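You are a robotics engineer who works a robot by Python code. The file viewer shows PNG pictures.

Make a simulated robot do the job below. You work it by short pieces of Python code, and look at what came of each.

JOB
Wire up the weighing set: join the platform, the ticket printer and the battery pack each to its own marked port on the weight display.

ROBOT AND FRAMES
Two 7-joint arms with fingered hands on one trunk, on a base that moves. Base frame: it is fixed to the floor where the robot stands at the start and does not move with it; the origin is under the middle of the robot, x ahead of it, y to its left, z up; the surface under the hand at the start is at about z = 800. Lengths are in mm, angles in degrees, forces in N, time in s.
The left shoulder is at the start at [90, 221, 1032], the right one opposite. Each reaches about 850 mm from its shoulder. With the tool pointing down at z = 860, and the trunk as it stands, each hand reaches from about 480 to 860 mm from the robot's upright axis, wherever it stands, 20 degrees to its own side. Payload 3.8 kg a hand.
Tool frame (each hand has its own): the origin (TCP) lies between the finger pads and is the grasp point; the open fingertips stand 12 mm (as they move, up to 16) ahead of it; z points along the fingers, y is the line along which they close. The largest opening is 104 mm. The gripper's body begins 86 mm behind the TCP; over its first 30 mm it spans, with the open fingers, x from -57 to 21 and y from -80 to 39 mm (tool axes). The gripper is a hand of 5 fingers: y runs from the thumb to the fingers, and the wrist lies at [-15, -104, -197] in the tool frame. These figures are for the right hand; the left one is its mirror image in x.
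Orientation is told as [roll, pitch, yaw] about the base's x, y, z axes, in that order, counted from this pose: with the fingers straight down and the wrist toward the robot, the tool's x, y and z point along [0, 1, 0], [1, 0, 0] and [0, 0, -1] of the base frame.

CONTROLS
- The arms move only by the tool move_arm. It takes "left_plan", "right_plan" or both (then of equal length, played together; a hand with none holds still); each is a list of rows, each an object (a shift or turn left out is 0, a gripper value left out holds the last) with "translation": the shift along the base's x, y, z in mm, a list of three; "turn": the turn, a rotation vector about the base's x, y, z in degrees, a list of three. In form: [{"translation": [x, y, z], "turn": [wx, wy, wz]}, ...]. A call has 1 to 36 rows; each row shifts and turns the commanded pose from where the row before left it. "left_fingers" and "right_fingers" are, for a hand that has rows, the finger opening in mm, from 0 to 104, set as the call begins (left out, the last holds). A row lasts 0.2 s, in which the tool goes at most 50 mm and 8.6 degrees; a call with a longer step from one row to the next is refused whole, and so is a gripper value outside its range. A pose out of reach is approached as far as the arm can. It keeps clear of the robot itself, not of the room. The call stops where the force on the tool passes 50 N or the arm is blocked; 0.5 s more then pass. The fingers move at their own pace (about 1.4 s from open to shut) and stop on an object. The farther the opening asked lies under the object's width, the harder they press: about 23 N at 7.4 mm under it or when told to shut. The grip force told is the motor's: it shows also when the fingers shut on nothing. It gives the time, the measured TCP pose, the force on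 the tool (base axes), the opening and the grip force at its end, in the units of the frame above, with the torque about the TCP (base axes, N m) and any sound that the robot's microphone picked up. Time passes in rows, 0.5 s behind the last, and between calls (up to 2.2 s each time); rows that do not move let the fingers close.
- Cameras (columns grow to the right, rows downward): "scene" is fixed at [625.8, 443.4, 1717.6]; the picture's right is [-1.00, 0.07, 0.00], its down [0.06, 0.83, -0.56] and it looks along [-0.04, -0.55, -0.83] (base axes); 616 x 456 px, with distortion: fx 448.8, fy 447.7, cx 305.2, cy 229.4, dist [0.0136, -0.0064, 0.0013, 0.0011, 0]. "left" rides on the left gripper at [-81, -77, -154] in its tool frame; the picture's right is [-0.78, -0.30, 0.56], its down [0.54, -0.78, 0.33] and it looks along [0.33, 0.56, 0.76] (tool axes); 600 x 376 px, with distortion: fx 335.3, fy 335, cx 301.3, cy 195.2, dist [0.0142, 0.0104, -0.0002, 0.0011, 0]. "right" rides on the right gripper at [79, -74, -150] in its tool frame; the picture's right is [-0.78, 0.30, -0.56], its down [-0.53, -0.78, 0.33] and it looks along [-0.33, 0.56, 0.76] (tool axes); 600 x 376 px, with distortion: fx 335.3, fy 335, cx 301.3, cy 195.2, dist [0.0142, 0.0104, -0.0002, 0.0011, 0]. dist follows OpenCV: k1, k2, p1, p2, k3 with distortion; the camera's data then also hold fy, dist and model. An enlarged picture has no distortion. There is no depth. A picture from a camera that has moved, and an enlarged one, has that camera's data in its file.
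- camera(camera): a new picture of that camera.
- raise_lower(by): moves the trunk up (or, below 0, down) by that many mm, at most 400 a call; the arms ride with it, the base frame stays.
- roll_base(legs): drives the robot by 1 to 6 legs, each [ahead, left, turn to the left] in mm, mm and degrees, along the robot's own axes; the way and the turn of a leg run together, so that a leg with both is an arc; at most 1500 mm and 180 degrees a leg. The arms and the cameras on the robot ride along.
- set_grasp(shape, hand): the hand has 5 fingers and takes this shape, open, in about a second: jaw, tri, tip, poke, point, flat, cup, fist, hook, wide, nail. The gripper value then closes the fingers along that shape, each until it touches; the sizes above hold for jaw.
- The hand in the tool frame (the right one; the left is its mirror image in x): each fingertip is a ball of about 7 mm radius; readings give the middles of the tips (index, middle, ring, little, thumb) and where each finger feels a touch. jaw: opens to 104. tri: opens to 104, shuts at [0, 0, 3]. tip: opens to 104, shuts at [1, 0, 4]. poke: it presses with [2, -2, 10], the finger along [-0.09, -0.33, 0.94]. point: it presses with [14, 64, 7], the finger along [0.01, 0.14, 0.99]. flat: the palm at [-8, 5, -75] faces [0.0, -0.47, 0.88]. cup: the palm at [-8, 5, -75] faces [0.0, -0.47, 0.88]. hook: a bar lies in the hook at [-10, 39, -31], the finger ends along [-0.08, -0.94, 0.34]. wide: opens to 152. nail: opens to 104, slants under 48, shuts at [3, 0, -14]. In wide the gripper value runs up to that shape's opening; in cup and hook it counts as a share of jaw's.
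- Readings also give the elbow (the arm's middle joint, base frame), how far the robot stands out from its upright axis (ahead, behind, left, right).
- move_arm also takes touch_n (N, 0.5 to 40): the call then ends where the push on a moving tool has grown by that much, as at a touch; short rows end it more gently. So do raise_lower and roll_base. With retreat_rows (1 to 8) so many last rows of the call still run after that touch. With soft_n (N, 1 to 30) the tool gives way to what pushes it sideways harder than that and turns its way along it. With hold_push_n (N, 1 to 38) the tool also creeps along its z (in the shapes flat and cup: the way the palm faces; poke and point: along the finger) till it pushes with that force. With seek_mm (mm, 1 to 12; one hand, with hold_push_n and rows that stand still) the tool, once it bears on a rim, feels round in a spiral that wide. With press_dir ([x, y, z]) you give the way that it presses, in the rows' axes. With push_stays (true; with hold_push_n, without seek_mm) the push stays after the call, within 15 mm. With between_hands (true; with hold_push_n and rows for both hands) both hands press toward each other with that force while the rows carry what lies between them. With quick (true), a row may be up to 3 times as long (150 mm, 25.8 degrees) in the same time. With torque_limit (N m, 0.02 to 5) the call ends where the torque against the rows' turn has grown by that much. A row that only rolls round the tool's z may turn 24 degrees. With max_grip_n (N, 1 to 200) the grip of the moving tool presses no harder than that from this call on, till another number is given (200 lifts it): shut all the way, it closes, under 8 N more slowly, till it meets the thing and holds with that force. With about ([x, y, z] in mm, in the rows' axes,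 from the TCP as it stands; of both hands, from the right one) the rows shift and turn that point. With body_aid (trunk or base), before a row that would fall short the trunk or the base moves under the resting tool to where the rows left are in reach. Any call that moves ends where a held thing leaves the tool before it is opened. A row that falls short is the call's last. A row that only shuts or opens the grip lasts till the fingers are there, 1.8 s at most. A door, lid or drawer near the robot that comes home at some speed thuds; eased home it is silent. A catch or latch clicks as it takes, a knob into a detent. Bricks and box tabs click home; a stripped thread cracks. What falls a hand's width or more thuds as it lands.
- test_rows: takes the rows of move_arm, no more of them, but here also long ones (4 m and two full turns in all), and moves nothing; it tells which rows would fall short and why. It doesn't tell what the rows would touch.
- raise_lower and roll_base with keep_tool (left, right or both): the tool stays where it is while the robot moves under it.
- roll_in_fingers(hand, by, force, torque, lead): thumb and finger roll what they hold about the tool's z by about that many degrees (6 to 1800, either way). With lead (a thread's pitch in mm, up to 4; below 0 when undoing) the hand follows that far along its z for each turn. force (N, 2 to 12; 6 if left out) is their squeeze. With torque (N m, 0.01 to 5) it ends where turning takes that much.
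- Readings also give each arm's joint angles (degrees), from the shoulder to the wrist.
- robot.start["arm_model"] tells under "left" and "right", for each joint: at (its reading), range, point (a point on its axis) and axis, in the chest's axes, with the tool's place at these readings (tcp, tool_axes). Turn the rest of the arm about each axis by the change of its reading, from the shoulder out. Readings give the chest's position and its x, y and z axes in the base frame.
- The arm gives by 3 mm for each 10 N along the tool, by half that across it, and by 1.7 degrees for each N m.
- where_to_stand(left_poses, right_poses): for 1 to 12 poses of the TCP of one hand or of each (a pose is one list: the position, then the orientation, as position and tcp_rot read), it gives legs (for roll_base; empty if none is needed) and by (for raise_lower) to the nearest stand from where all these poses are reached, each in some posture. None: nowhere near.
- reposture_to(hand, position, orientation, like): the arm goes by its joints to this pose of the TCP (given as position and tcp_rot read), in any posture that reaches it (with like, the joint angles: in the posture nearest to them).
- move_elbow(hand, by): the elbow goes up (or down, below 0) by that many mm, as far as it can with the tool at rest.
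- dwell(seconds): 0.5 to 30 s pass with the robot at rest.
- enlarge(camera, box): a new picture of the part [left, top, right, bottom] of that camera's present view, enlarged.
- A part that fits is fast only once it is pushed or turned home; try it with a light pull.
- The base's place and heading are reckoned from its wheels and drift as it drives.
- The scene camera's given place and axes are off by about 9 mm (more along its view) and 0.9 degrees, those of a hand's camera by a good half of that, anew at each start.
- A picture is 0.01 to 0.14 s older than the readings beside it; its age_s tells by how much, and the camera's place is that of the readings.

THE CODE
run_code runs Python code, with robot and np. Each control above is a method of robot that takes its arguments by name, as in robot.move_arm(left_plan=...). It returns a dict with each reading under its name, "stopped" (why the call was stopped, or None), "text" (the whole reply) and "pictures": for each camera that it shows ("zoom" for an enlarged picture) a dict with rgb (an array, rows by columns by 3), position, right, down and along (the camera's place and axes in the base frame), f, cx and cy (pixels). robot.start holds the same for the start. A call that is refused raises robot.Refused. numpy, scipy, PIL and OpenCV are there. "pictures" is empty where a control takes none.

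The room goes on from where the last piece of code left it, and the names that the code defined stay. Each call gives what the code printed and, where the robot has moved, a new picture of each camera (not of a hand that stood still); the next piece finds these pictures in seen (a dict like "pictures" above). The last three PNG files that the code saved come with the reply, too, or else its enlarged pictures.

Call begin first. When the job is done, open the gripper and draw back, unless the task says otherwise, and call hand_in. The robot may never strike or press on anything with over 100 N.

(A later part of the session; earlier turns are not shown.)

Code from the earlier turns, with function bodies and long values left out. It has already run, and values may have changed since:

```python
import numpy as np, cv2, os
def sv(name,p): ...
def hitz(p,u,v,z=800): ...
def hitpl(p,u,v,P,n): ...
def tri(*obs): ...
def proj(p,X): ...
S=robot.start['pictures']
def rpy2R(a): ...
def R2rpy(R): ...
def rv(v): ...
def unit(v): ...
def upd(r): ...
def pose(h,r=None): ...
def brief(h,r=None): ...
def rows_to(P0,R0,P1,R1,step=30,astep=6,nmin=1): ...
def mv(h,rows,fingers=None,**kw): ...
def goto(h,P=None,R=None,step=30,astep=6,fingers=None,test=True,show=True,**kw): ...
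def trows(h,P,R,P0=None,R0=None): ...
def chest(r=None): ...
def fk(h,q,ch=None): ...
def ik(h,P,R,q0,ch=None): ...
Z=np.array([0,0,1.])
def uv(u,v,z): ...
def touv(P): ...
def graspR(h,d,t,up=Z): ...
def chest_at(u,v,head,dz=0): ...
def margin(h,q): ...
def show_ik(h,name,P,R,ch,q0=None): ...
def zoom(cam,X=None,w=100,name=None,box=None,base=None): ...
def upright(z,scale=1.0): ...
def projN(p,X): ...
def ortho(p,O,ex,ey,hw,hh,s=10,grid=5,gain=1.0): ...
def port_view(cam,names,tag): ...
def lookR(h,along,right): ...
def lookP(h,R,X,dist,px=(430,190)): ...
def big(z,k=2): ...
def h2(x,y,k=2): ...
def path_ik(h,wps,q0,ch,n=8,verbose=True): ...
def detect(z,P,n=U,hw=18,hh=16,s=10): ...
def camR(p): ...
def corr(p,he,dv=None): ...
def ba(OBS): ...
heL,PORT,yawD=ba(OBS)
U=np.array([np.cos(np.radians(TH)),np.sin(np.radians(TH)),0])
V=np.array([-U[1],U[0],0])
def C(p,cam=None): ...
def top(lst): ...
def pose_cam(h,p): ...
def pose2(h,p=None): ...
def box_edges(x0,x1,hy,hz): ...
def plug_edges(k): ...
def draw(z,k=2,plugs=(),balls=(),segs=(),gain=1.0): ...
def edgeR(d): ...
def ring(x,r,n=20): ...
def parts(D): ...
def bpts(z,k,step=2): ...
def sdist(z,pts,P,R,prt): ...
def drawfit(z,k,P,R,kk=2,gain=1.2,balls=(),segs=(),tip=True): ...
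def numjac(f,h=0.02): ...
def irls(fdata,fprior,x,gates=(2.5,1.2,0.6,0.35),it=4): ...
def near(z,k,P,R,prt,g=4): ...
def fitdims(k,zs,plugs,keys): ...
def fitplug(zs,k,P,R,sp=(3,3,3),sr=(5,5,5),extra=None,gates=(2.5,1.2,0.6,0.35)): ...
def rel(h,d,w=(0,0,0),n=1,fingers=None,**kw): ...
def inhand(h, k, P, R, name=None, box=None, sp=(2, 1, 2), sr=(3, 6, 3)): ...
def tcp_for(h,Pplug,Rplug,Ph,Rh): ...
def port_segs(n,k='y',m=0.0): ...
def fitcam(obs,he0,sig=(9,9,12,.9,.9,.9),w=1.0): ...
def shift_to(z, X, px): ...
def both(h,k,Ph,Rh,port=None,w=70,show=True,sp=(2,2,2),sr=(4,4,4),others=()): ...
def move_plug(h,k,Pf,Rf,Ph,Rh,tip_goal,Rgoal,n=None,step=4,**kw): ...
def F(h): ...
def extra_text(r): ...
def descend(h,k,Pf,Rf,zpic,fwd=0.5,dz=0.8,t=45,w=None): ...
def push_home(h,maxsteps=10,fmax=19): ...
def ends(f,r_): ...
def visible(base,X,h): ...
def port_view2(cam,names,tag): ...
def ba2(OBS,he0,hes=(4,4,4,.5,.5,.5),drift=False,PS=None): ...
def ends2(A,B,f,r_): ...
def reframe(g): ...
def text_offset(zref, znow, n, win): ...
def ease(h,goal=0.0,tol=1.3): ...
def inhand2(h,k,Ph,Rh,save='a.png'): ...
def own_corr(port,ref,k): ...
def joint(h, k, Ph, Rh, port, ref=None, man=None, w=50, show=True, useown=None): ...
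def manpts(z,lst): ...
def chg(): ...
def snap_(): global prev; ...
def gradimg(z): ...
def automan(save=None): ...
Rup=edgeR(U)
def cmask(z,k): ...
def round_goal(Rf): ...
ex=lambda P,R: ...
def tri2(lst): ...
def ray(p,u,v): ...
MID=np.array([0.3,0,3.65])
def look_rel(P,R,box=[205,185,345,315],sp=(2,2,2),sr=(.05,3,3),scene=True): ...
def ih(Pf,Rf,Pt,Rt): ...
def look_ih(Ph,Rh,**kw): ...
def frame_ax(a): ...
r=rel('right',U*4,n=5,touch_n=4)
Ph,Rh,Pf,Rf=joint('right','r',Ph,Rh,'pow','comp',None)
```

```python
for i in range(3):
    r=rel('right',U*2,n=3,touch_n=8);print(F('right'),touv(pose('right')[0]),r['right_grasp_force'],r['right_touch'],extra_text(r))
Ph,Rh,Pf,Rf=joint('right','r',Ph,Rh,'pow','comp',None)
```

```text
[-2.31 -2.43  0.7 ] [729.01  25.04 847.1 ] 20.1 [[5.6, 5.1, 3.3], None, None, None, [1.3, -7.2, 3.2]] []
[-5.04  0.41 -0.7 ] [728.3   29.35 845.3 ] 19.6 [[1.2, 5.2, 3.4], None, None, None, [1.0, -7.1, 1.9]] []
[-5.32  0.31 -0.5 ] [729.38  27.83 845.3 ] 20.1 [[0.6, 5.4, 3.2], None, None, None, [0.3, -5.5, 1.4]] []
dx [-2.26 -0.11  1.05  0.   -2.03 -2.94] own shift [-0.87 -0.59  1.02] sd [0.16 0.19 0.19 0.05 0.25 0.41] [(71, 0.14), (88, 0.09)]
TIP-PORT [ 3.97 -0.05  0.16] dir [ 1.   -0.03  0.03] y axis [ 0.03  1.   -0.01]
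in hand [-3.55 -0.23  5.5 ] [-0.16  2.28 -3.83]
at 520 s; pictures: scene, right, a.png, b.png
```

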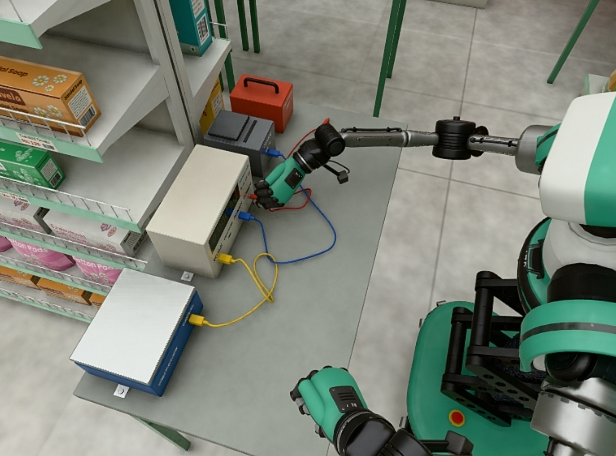

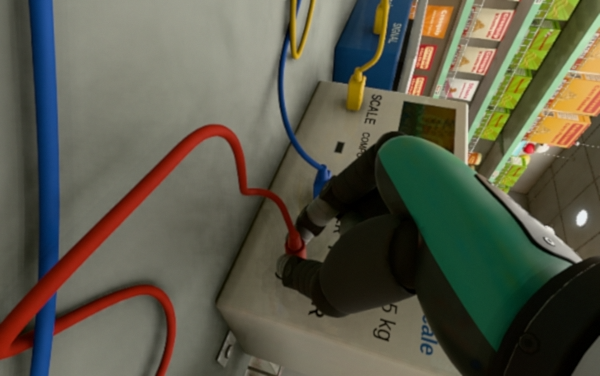

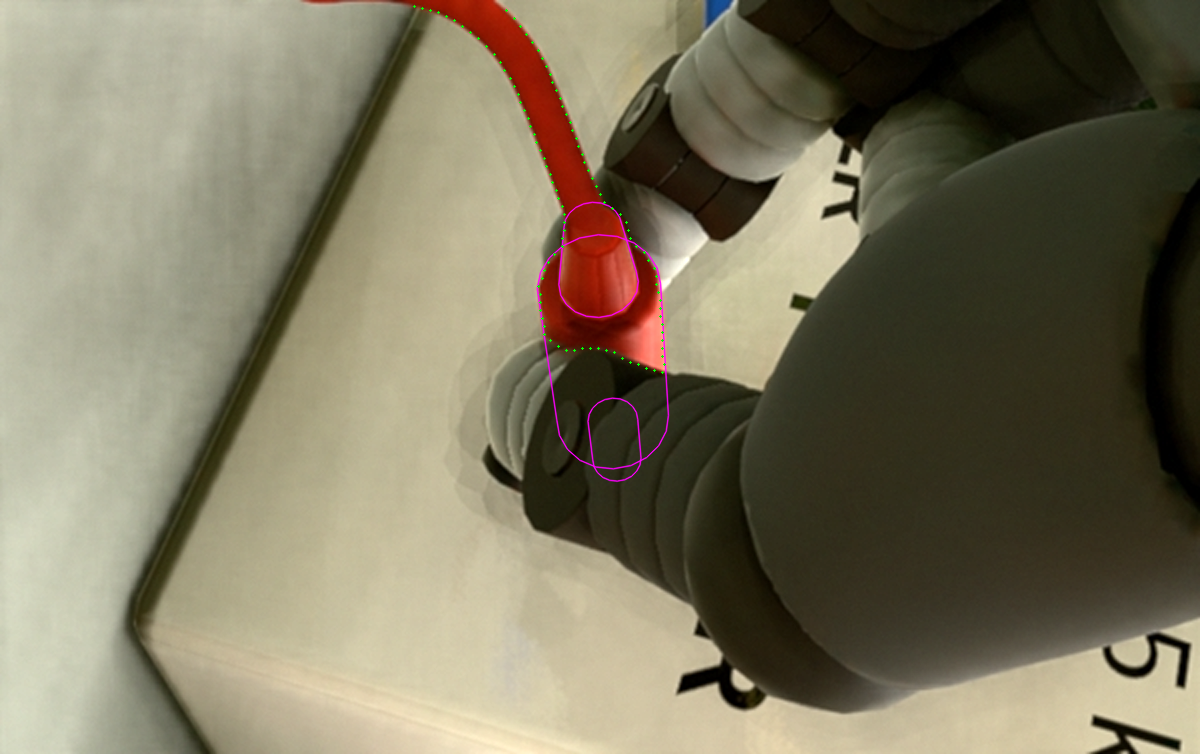

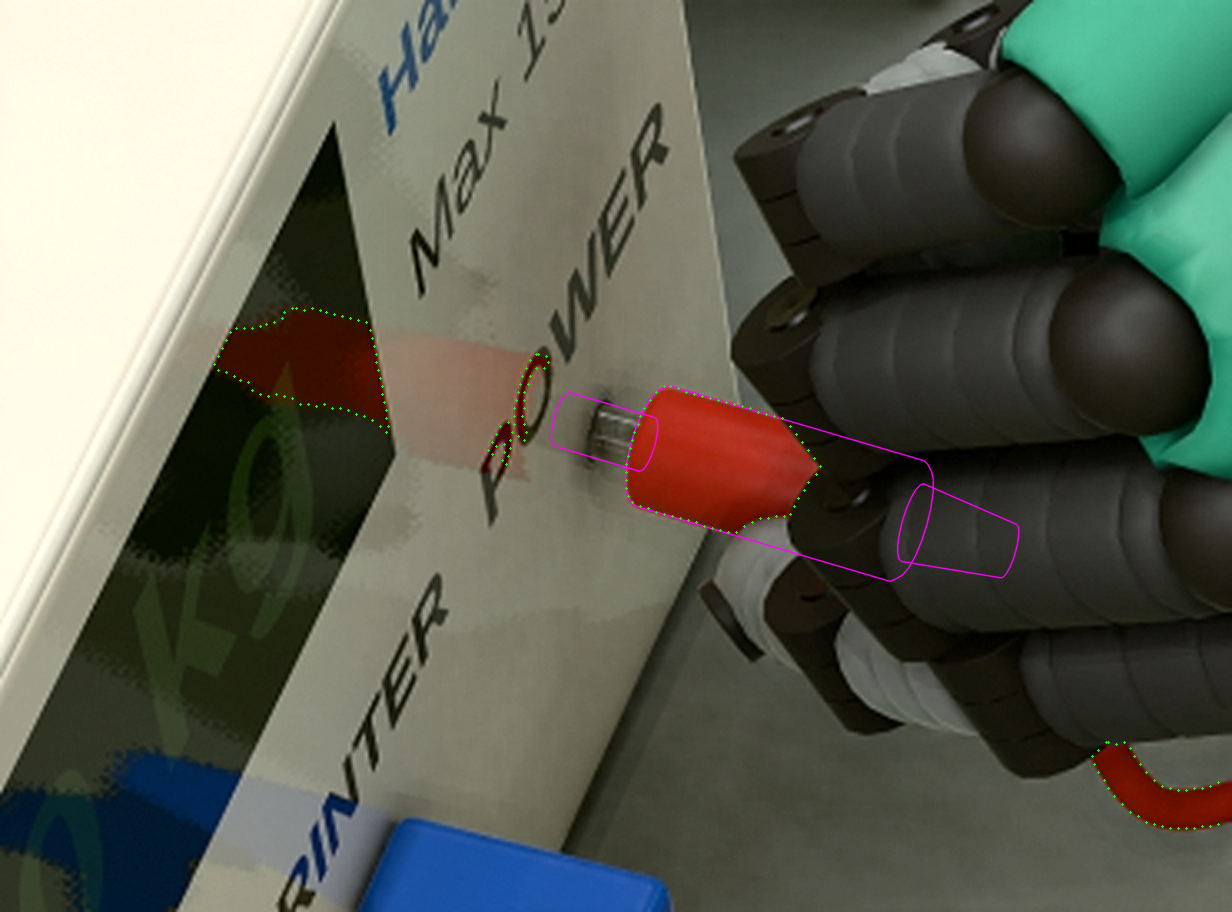

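```python
sn=push_home('right',maxsteps=6,fmax=17);print(sn)
Ph,Rh,Pf,Rf=joint('right','r',Ph,Rh,'pow','comp',None)
```

```text
[-8.55  0.42 -0.5 ] [731.97  28.02 845.4 ] 19.2 []
[-10.67   0.4   -1.4 ] [730.73  28.53 846.6 ] 20.1 []
[-9.13  2.02 -0.4 ] [733.5   28.79 845.4 ] 20.5 []
[-9.13 -0.64 -0.1 ] [734.65  28.56 844.6 ] 20.2 ['heard: snap']
[-13.55  -1.92  -0.4 ] [736.2  28.7 844.9] 19.9 []
[-15.62  -1.5   -0.8 ] [736.55  28.61 845.1 ] 19.5 []
True
dx [ 0.72 -1.41  0.81 -0.   -0.64 -1.75] own shift [-0.41 -1.56  1.36] sd [0.18 0.19 0.19 0.05 0.25 0.45] [(73, 0.13), (64, 0.18)]
TIP-PORT [11.76 -0.34  0.54] dir [ 1.   -0.06  0.04] y axis [ 0.06  1.   -0.01]
in hand [-3.8  -0.12  6.65] [-0.22  1.64 -5.58]
at 525 s; pictures: scene, right, a.png, b.png
```

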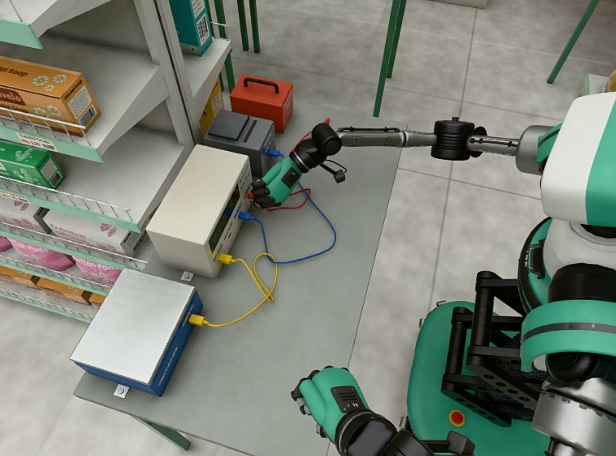

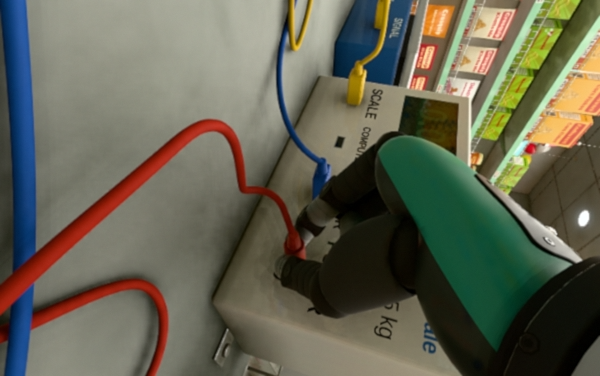

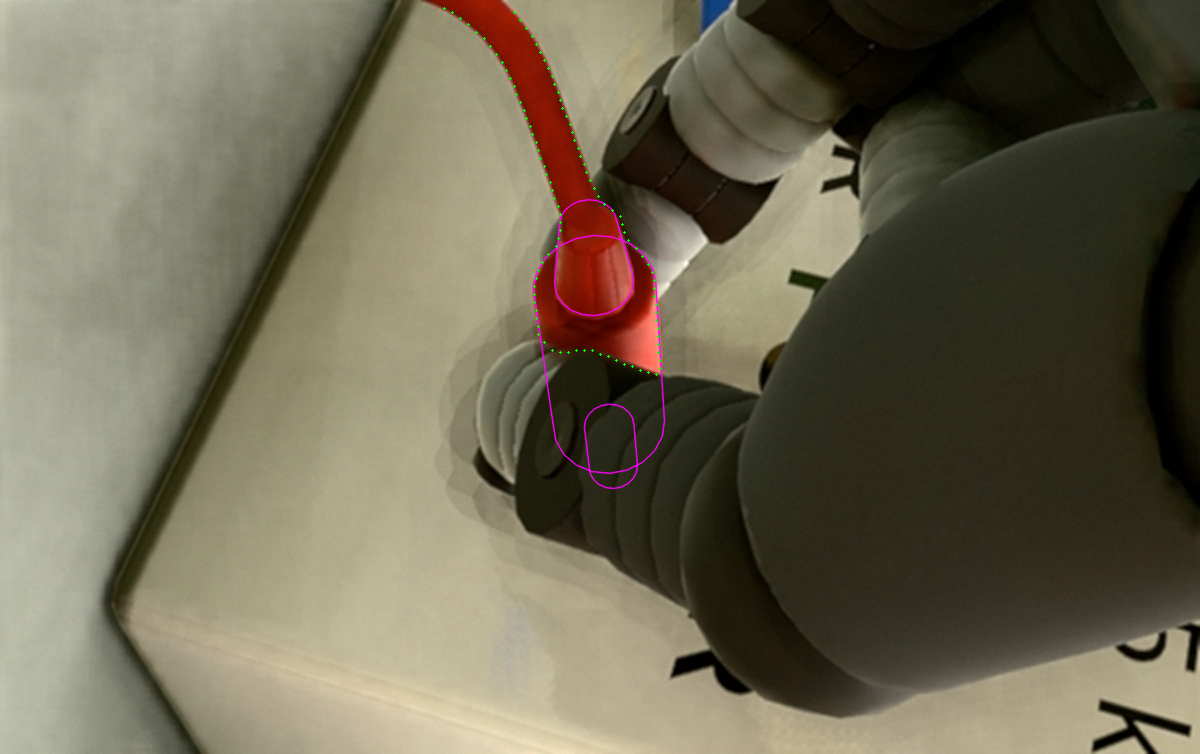

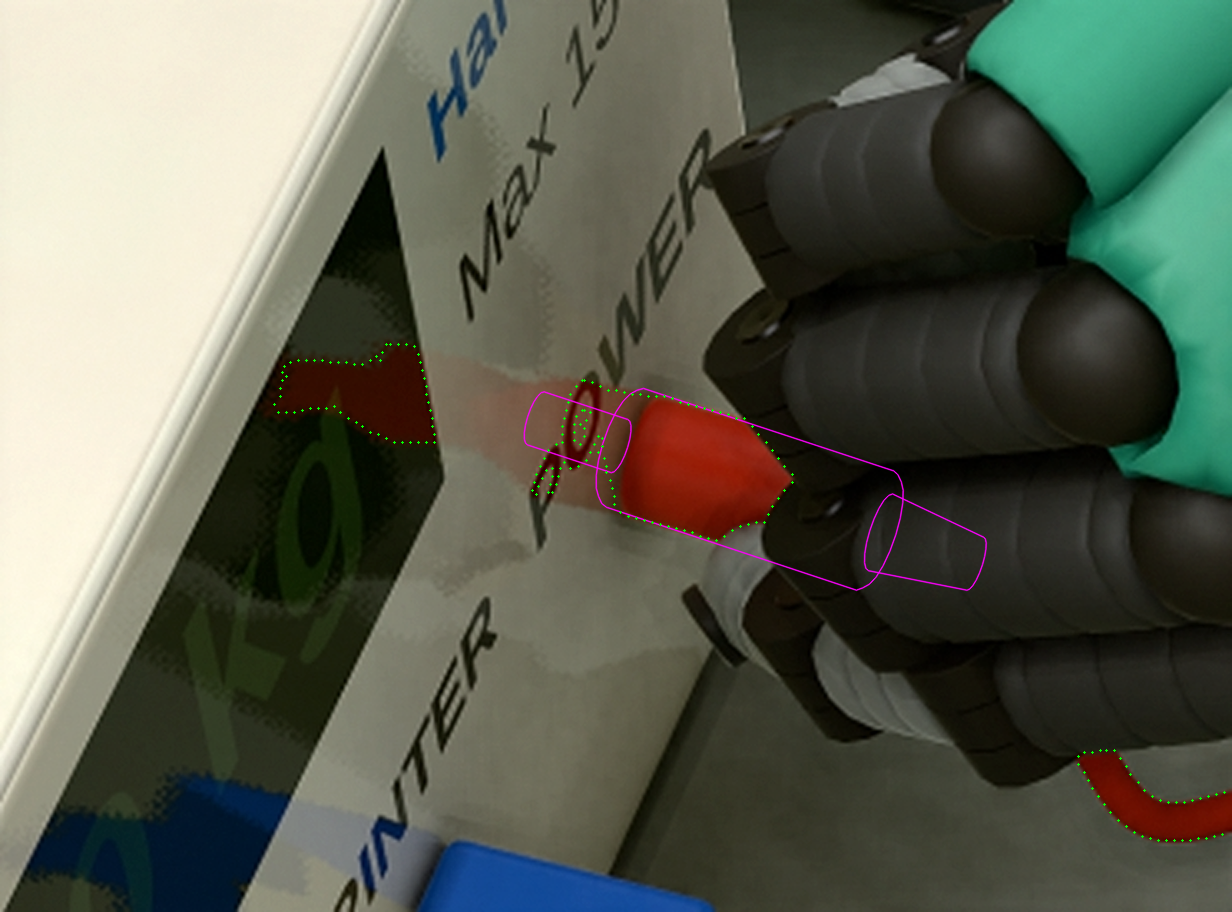

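```python
ease('right',2.5)
s=C(zoom('scene',PORT['pow']-U*10,50,'scn',base=C(S['scene'],'scene')));sv('a.png',big(s) if False else s['rgb'])
ease('right',0,1.5)
s=C(zoom('scene',PORT['pow']-U*10,50,'scn',base=C(S['scene'],'scene')));sv('b.png',s['rgb'])
```

```text
F [-16.38  -1.41  -0.27] [736.58  28.52 845.2 ] []
  F [-12.59  -0.1   -0.62] [736.18  28.16 845.2 ] []
  F [-7.64 -0.2  -1.59] [735.78  27.48 843.8 ] []
  F [-4.4   1.03 -1.35] [735.37  27.44 843.7 ] []
  F [0.18 0.3  0.28] [734.36  28.78 844.5 ] []
  F [-0.55 -1.5  -3.86] [733.09  27.58 842.9 ] []
  F [-2.21 -1.5  -8.32] [733.25  26.25 844.1 ] []
  F [-0.48 -0.57 -7.99] [732.58  26.64 842.4 ] []
  F [-0.37 -0.39 -7.59] [732.58  26.64 842.4 ] []
at 538 s; pictures: scene, right, a.png, b.png
```

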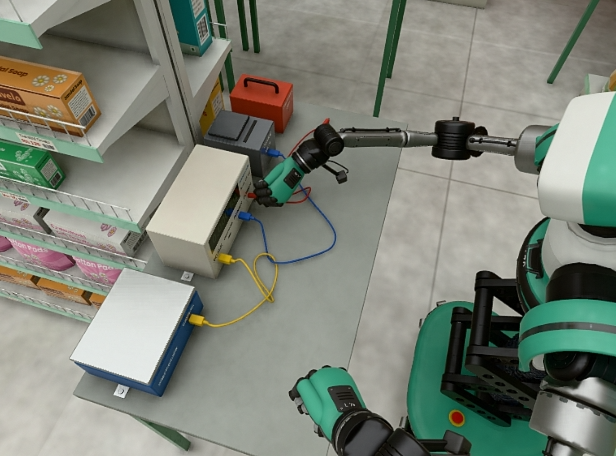

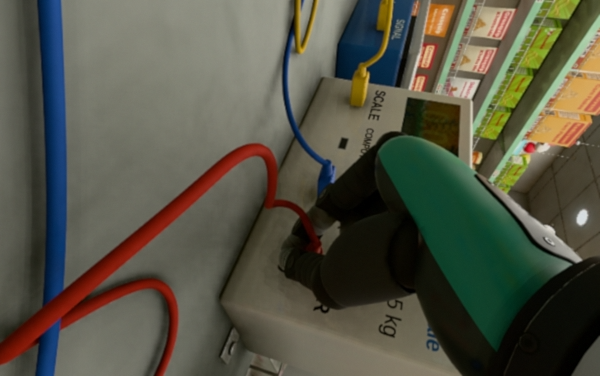

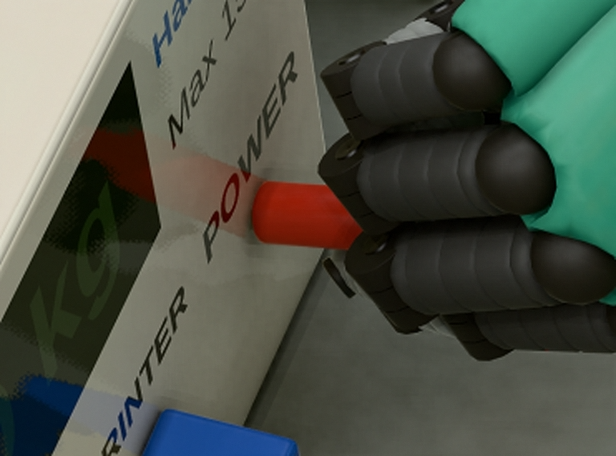

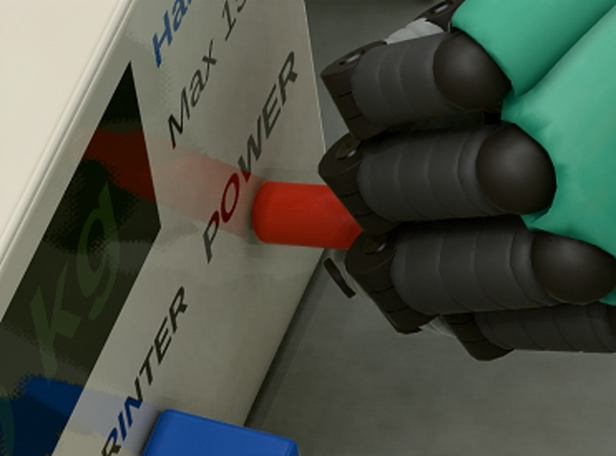

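```python
r=mv('right',[{}]*5,fingers=24,max_grip_n=8);brief('right');print(F('right'),extra_text(r))
z=zoom('right',box=[225,195,365,325],name='own');G=C(z)
s=C(zoom('scene',PORT['pow']-U*10,50,'scn',base=C(S['scene'],'scene')))
Pn=PORT['pow']-U*14
sv('a.png',drawfit(G,'r',Pn,Rup,gain=1.5));sv('b.png',drawfit(s,'r',Pn,Rup))
```

```text
right t 539.9 stop: None P [696.6, -223.7, 843.0] rpy [-52.4, 0.4, 71.9] F [-0.44, -0.1, -1.66] w 26.1 gf 0.0 q [73.9, 25.5, -48.5, 77.3, 67.7, -46.4, -79.9] elb [211.1, -334.8, 903.8]
[-0.38 -0.24 -1.66] []
at 540 s; pictures: scene, right, a.png, b.png
```

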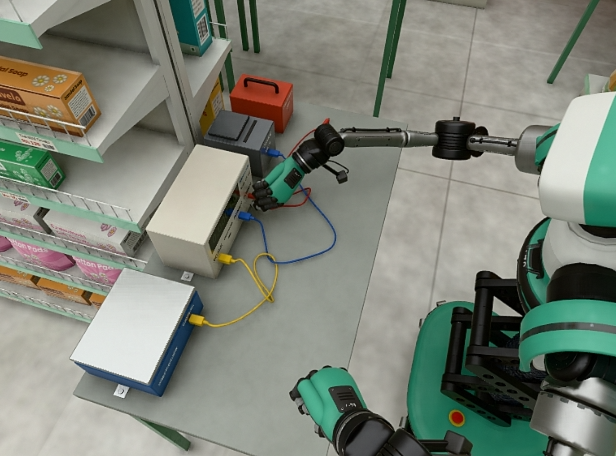

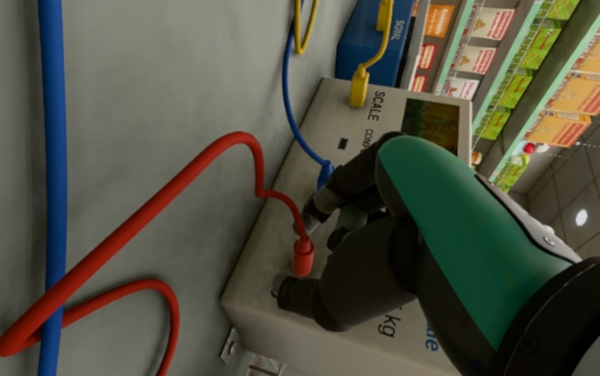

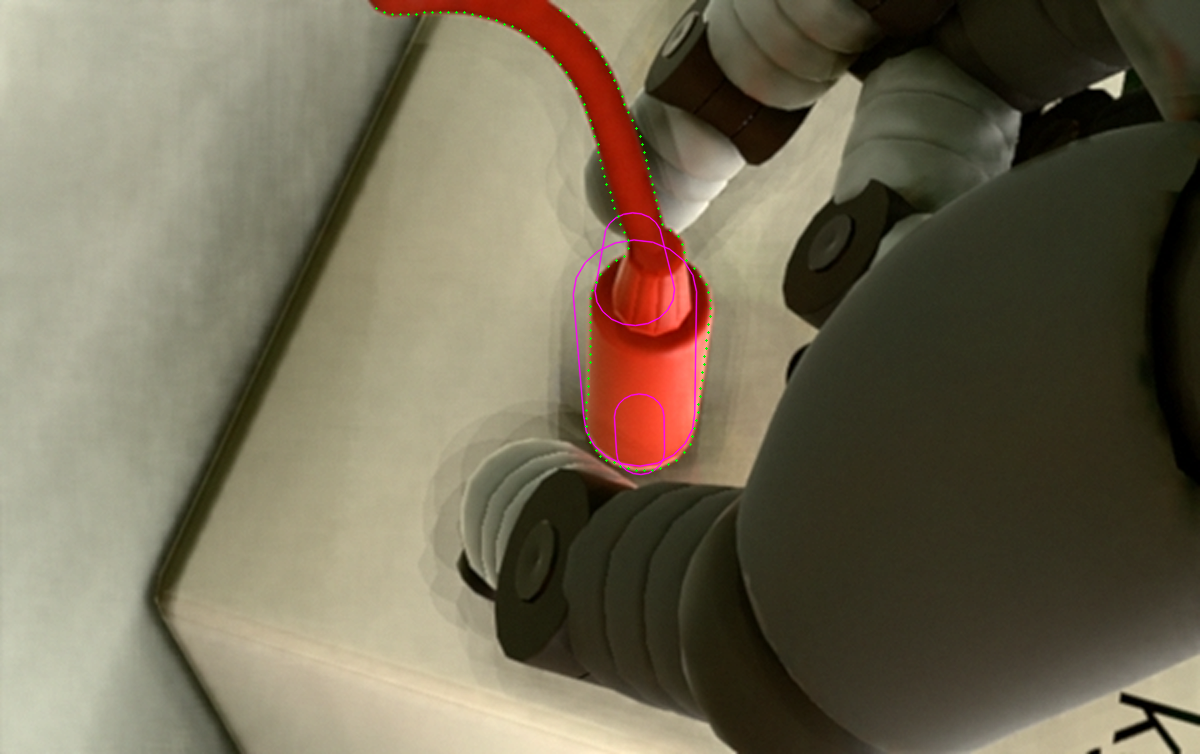

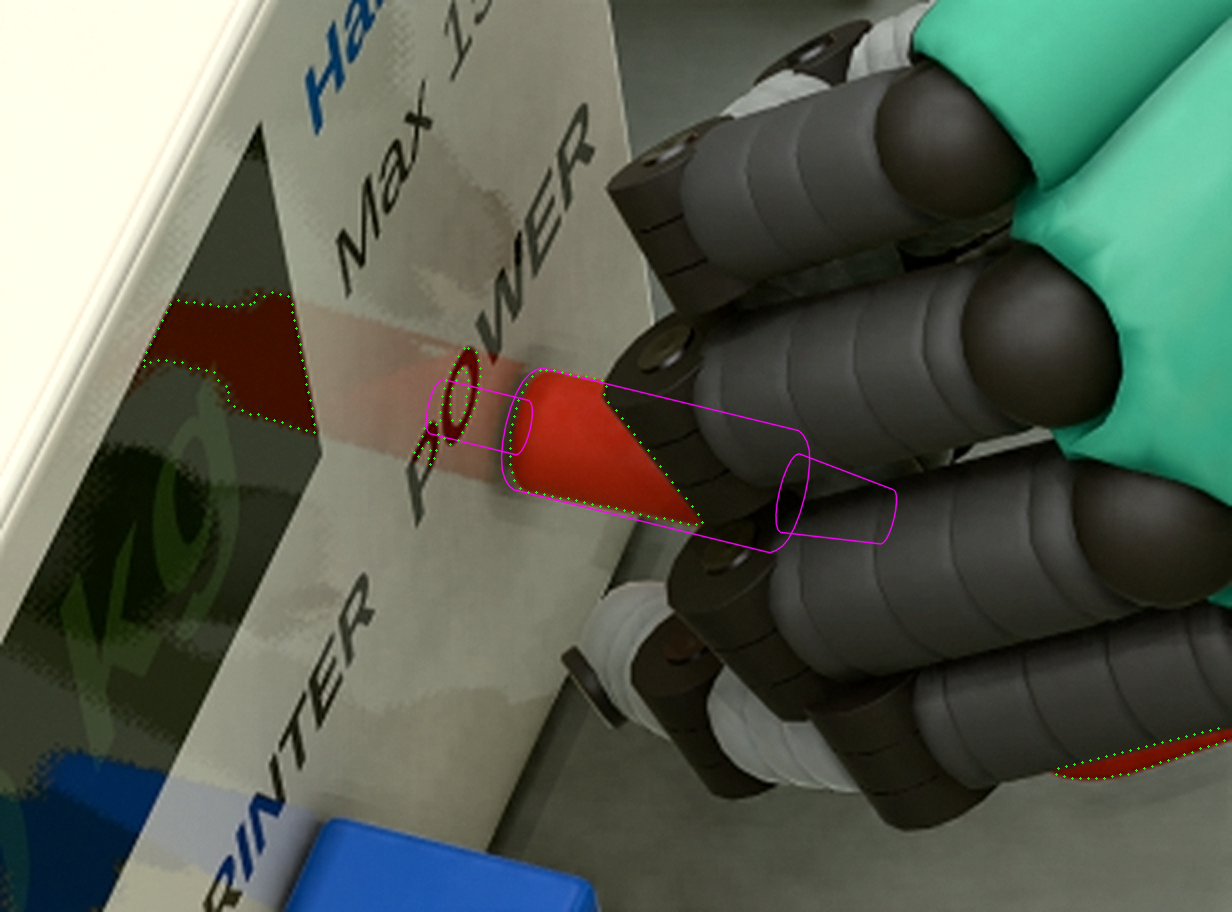

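```python
r=rel('right',Z*30-U*5,n=6,touch_n=3);brief('right')
Rg=graspR('right',unit(U*np.cos(np.radians(40))+V*np.sin(np.radians(40))),48)
Pg=uv(690,-45,900)
print(trows('right',Pg,Rg)[:50])
goto('right',Pg,Rg,step=12,astep=5,touch_n=4)
rc=robot.camera(camera='right')['pictures']['right'];print(touv(rc['position']))
G=C(zoom('right',PORT['pow']-U*12,100,'own',base=rc))
s=C(zoom('scene',PORT['pow']-U*10,40,'scn',base=C(S['scene'],'scene')))
sv('a.png',drawfit(G,'r',Pn,Rup,gain=1.5));sv('b.png',drawfit(s,'r',Pn,Rup))
```

```text
right t 541.5 stop: None P [691.6, -221.7, 875.2] rpy [-52.4, 0.4, 71.9] F [0.6, 0.0, 0.3] w 26.1 gf 0.0 q [76.1, 26.3, -47.7, 80.0, 67.1, -49.6, -76.7] elb [210.6, -334.7, 914.9]
every row is in reach
right fingertips at the last
right t 545.3 stop: None P [633.1, -275.3, 901.0] rpy [-48.0, -0.1, 110.3] F [0.3, -0.8, -1.6] w 26.1 gf 0.0 q [86.6, 23.9, -38.3, 50.1, 101.9, -88.7, -129.3] elb [234.5, -339.9, 963.2]
   err [-0.5  1.6  1. ] rot 0.2
[ 612.89 -205.26  942.  ]
at 545 s; pictures: scene, right, a.png, b.png
```

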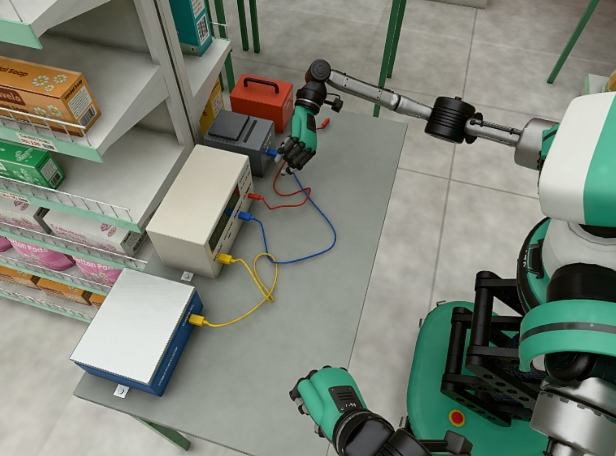

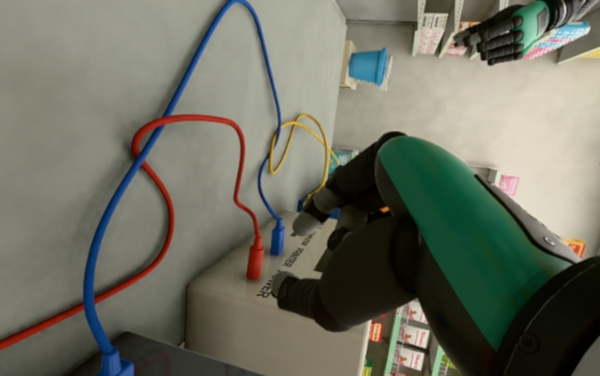

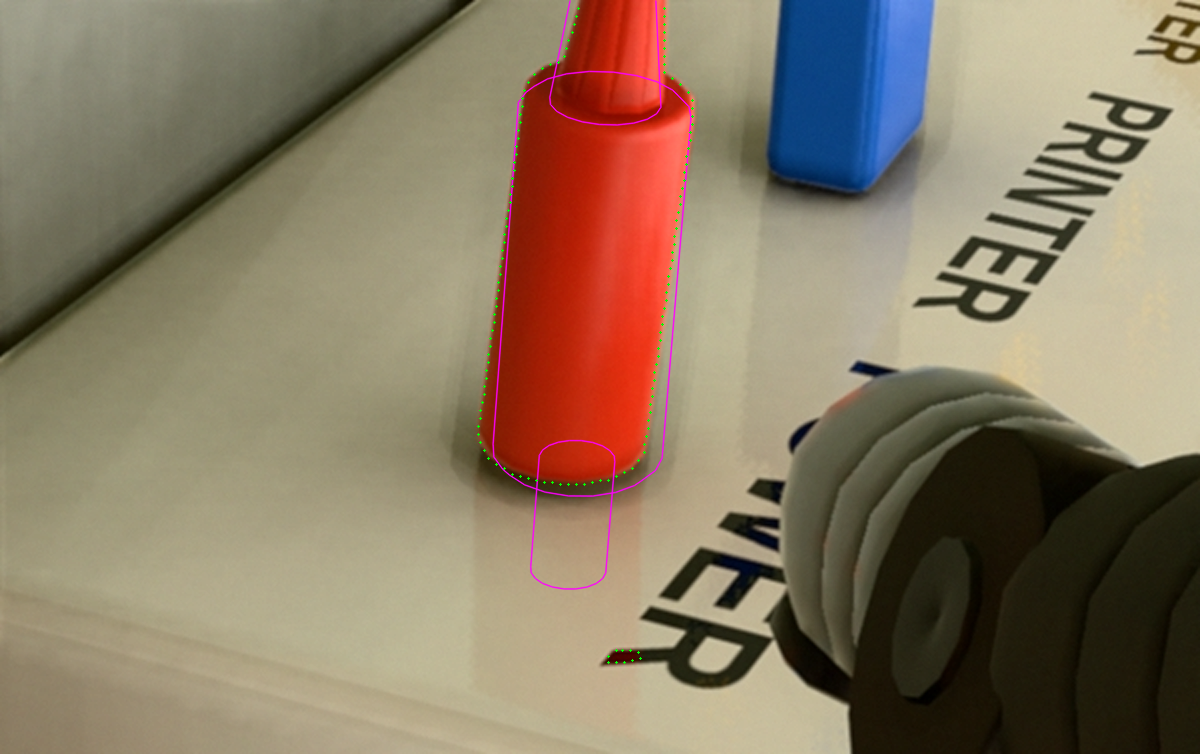

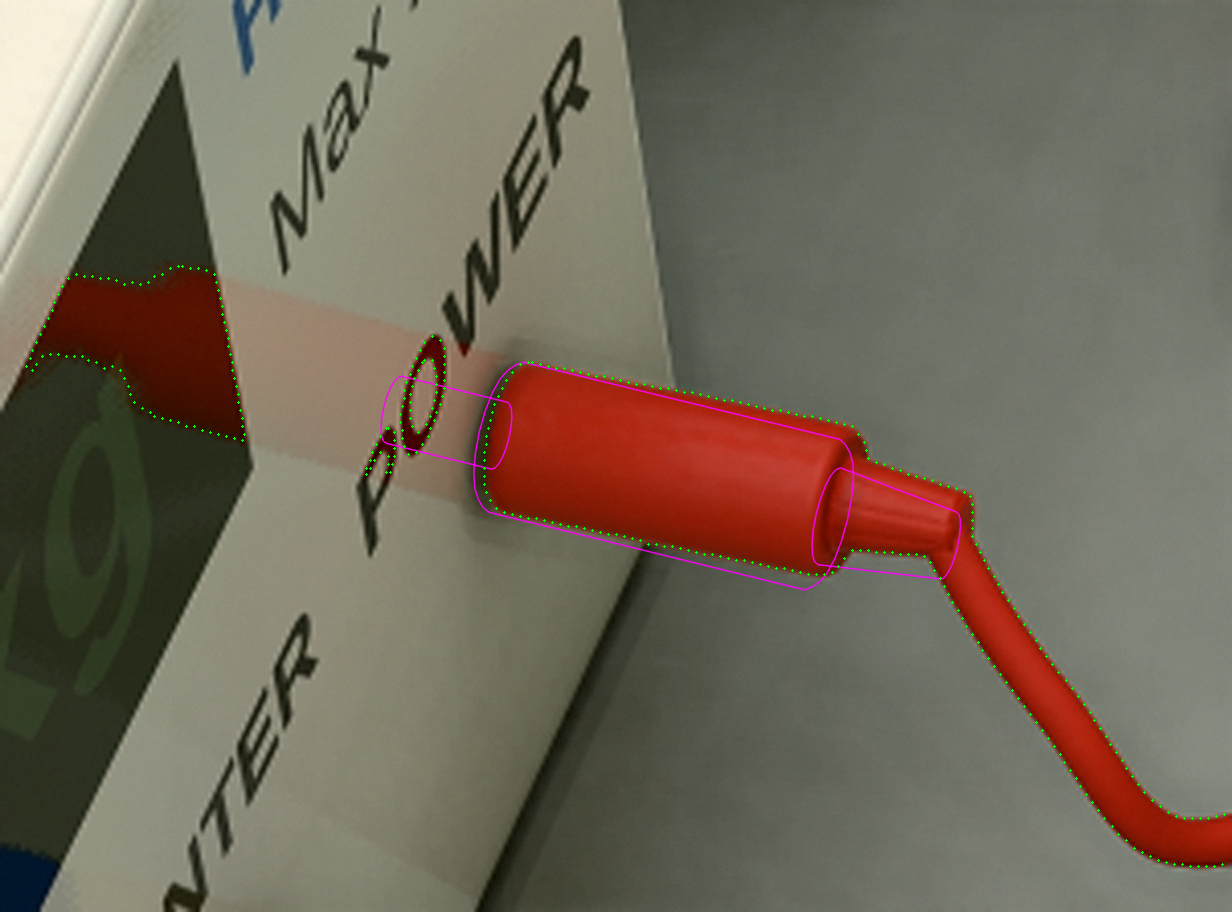

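```python
Pf,Rf=fitplug([G,s],'r',Pn,Rup,sp=(2,1,1),sr=(.05,4,4));print(touv(Pf+Rf[:,0]*23-PORT['pow']),touv(Rf[:,0]))
Ppow,Rpow=Pf,Rf
Rg=graspR('right',U,50);Pg=Pn-U*5-Rg@MID
goto('right',Pg+Z*40-U*10,Rg,step=12,astep=5,touch_n=4,fingers=20)
goto('right',Pg+Z*14,Rg,step=5,astep=5,touch_n=2)
Pf,Rf,Pt,Rt=look_rel(Ppow,Rpow,sp=(1,1.5,1.5),sr=(.05,.7,.7),scene=False)
dm=(Pf-Rf[:,0]*5)-(Pt+Rt@MID);print(touv(dm))
r=rel('right',dm,n=6,touch_n=2);brief('right')
Pf,Rf,Pt,Rt=look_rel(Ppow,Rpow,sp=(1,1.5,1.5),sr=(.05,.7,.7))
```

```text
fit dx [-1.02 -0.95 -0.09  0.    3.6   0.51] sd [0.06 0.03 0.03 0.05 0.14 0.17] [(262, 0.09), (235, 0.09)]
[ 7.94 -0.75 -1.54] [ 1.    0.01 -0.06]
right t 548.9 stop: None P [687.8, -221.8, 888.3] rpy [-49.9, 0.4, 70.0] F [-0.3, 0.1, -0.1] w 21.3 gf 0.0 q [79.0, 26.6, -48.9, 80.4, 66.7, -52.5, -71.4] elb [217.7, -344.3, 924.9]
   err [-1.22 -0.77 -0.09] rot 0.43
right t 550.8 stop: None P [700.2, -223.5, 860.4] rpy [-50.1, -0.3, 70.3] F [0.2, -0.3, -0.4] w 21.3 gf 0.1 q [77.3, 24.7, -49.1, 76.0, 67.5, -49.0, -75.5] elb [218.4, -333.0, 917.6]
   err [ 1.78  0.93 -1.99] rot 0.36
fit dx [ 0.78  0.15  0.52  0.   -0.5  -0.42] sd [0.65 0.3  0.16 0.05 0.21 0.3 ] [(132, 0.1)]
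index rel plug [-2.87 16.7  11.22] thumb [ -2.03 -17.6   12.42] mid [-2.45 -0.45 11.82]
[ -3.23  -0.81 -11.5 ]
right t 552.4 stop: None P [697.5, -224.8, 850.7] rpy [-50.1, -0.3, 70.3] F [1.1, -0.1, 0.1] w 21.3 gf 0.1 q [75.8, 25.4, -49.2, 76.9, 67.2, -48.0, -75.6] elb [214.9, -336.6, 909.6]
fit dx [ 0.08 -0.03  1.86 -0.   -0.51 -0.75] sd [0.64 0.3  0.11 0.05 0.19 0.38] [(110, 0.11)]
index rel plug [-5.01 15.17  0.4 ] thumb [ -3.98 -19.12   1.67] mid [-4.5  -1.97  1.03]
at 552 s; pictures: scene, right, a.png, b.png
```

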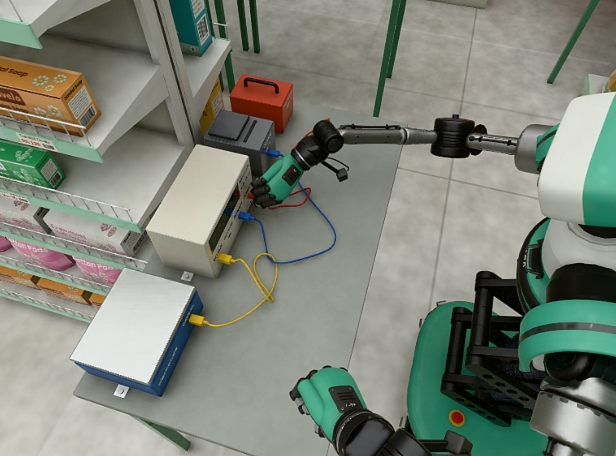

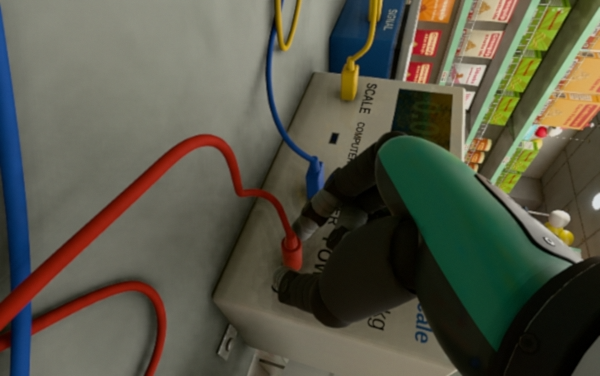

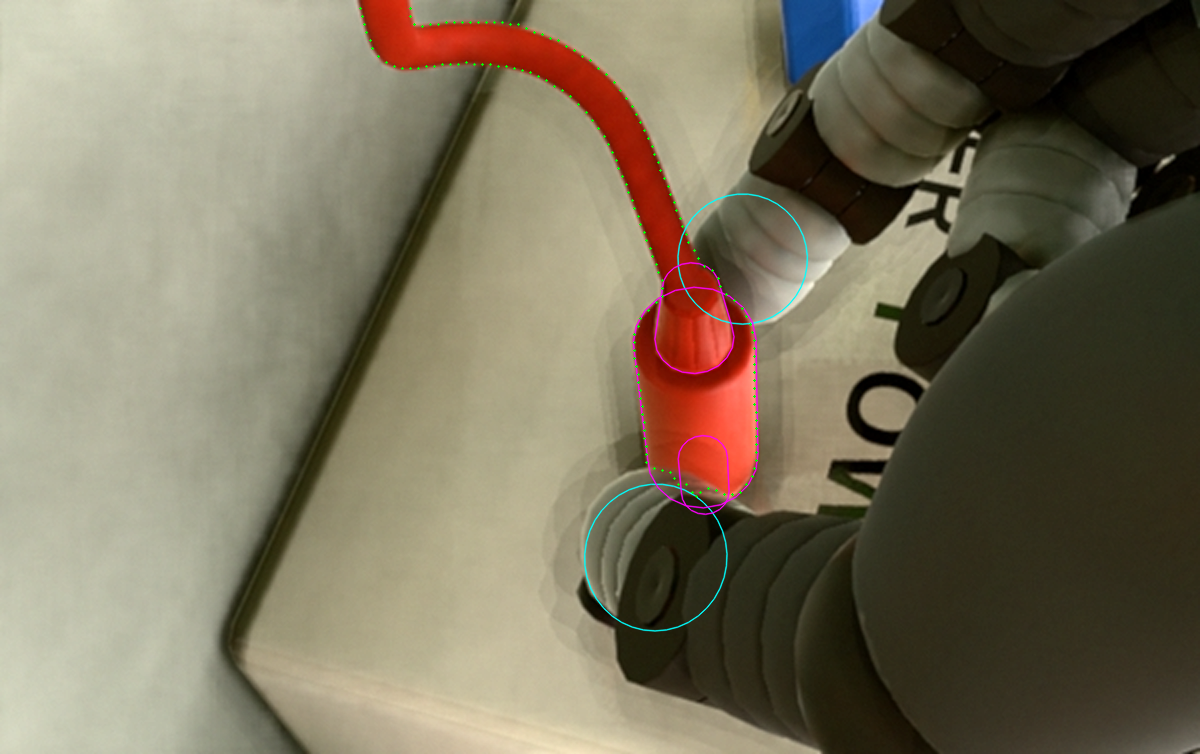

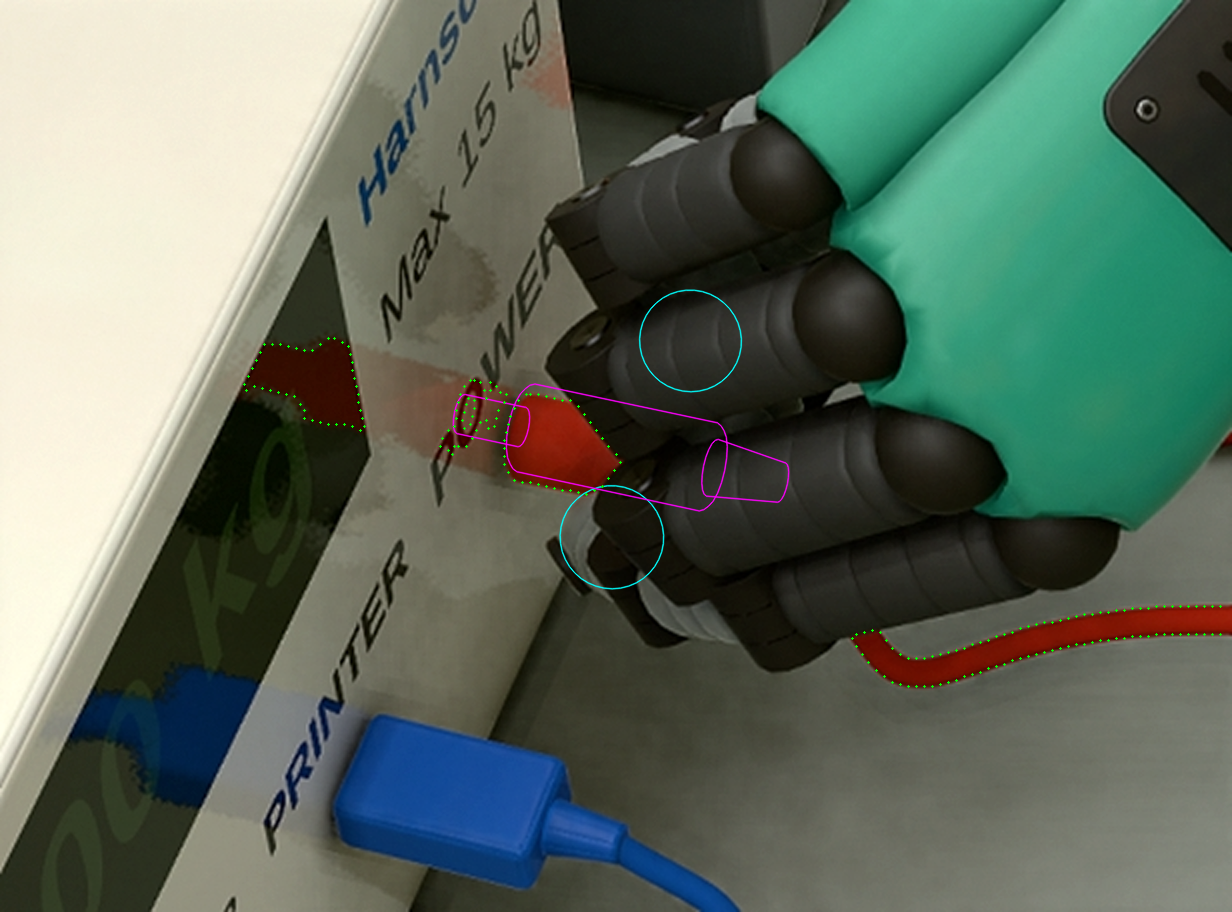

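```python
rel('right',V*1.0-Z*1.3,n=2,touch_n=2)
r=mv('right',[{}]*6,fingers=0,max_grip_n=18);brief('right');print(F('right'),extra_text(r))
tot=0
for i in range(7):
    f=F('right');lat=np.clip(f[1:]*0.12,-.3,.3)
    r=rel('right',U*2+V*lat[0]+Z*lat[1],n=2,touch_n=9);tot+=2;print(F('right'),r['right_grasp_force'],r['right_touch'],extra_text(r))
    if F('right')[0]<-13.5 or abs(F('right')[2])>4: break
s1=C(zoom('scene',PORT['pow']-U*10,40,'scn',base=C(S['scene'],'scene')));sv('a.png',drawfit(s1,'r',Pn,Rup))
for i in range(4):
    f=F('right')
    if f[0]>-3: break
    r=rel('right',U*max((f[0]+1)/2.2,-4),n=2);print(F('right'),r['right_grasp_force'],r['right_touch'],extra_text(r))
r=mv('right',[{}]*4,fingers=22);brief('right');print(F('right'),extra_text(r))
r=rel('right',Z*30-U*8,n=6,touch_n=3);r=rel('right',Z*15-U*40-V*30,n=4,touch_n=3);brief('right')
s=C(zoom('scene',PORT['pow']-U*10,40,'scn',base=C(S['scene'],'scene')));sv('b.png',drawfit(s,'r',Pn,Rup))
```

```text
right t 555.3 stop: None P [699.2, -224.2, 849.5] rpy [-50.2, -0.2, 70.1] F [0.81, -0.63, 0.24] w 9.9 gf 17.3 q [75.8, 25.1, -49.3, 76.7, 67.0, -47.8, -75.6] elb [212.1, -333.3, 909.6]
    {'right_touch': [[2.7, 5.6, 3.4], None, None, None, [2.1, -5.3, 2.3]]}
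[ 0.98 -0.32  0.24] []
[-0.29 -2.13  1.3 ] 17.7 [[3.2, 5.1, 4.7], None, None, None, [2.2, -5.9, 3.6]] []
[-4.92 -0.5   0.4 ] 17.9 [[2.9, 5.8, 4.3], None, None, None, [2.4, -6.4, 3.0]] []
[-6.25 -0.66  0.2 ] 18.2 [[4.6, 6.7, 3.9], None, None, None, [3.1, -5.7, 2.8]] []
[-8.07  0.27  1.7 ] 18.2 [[3.8, 6.7, 3.5], None, None, None, [4.0, -6.1, 2.6]] []
[-10.26   0.44   0.5 ] 17.9 [[4.1, 6.0, 3.4], None, None, None, [5.5, -6.7, 2.7]] []
[-15.59  -0.11   0.5 ] 17.9 [[4.2, 6.4, 4.4], None, None, None, [5.2, -6.1, 2.8]] []
[-5.49 -0.39  1.2 ] 17.4 [[3.7, 6.4, 3.9], None, None, None, [3.8, -6.1, 2.7]] []
[-2.85 -1.24  2.1 ] 18.8 [[3.5, 6.9, 3.7], None, None, None, [4.5, -5.9, 2.7]] []
right t 562.9 stop: None P [702.3, -225.0, 849.7] rpy [-50.2, -0.2, 70.2] F [-0.8, 0.38, 0.42] w 22.8 gf 0.0 q [76.2, 24.4, -49.1, 75.2, 67.5, -47.9, -76.6] elb [217.2, -334.2, 912.0]
[-0.88  0.09  0.42] []
right t 567.1 stop: None P [644.8, -238.7, 896.7] rpy [-50.2, -0.2, 70.2] F [0.2, 0.8, -1.0] w 22.8 gf 0.1 q [75.0, 35.3, -46.8, 91.7, 68.6, -53.0, -68.5] elb [175.0, -369.4, 921.9]
at 567 s; pictures: scene, right, a.png, b.png
```

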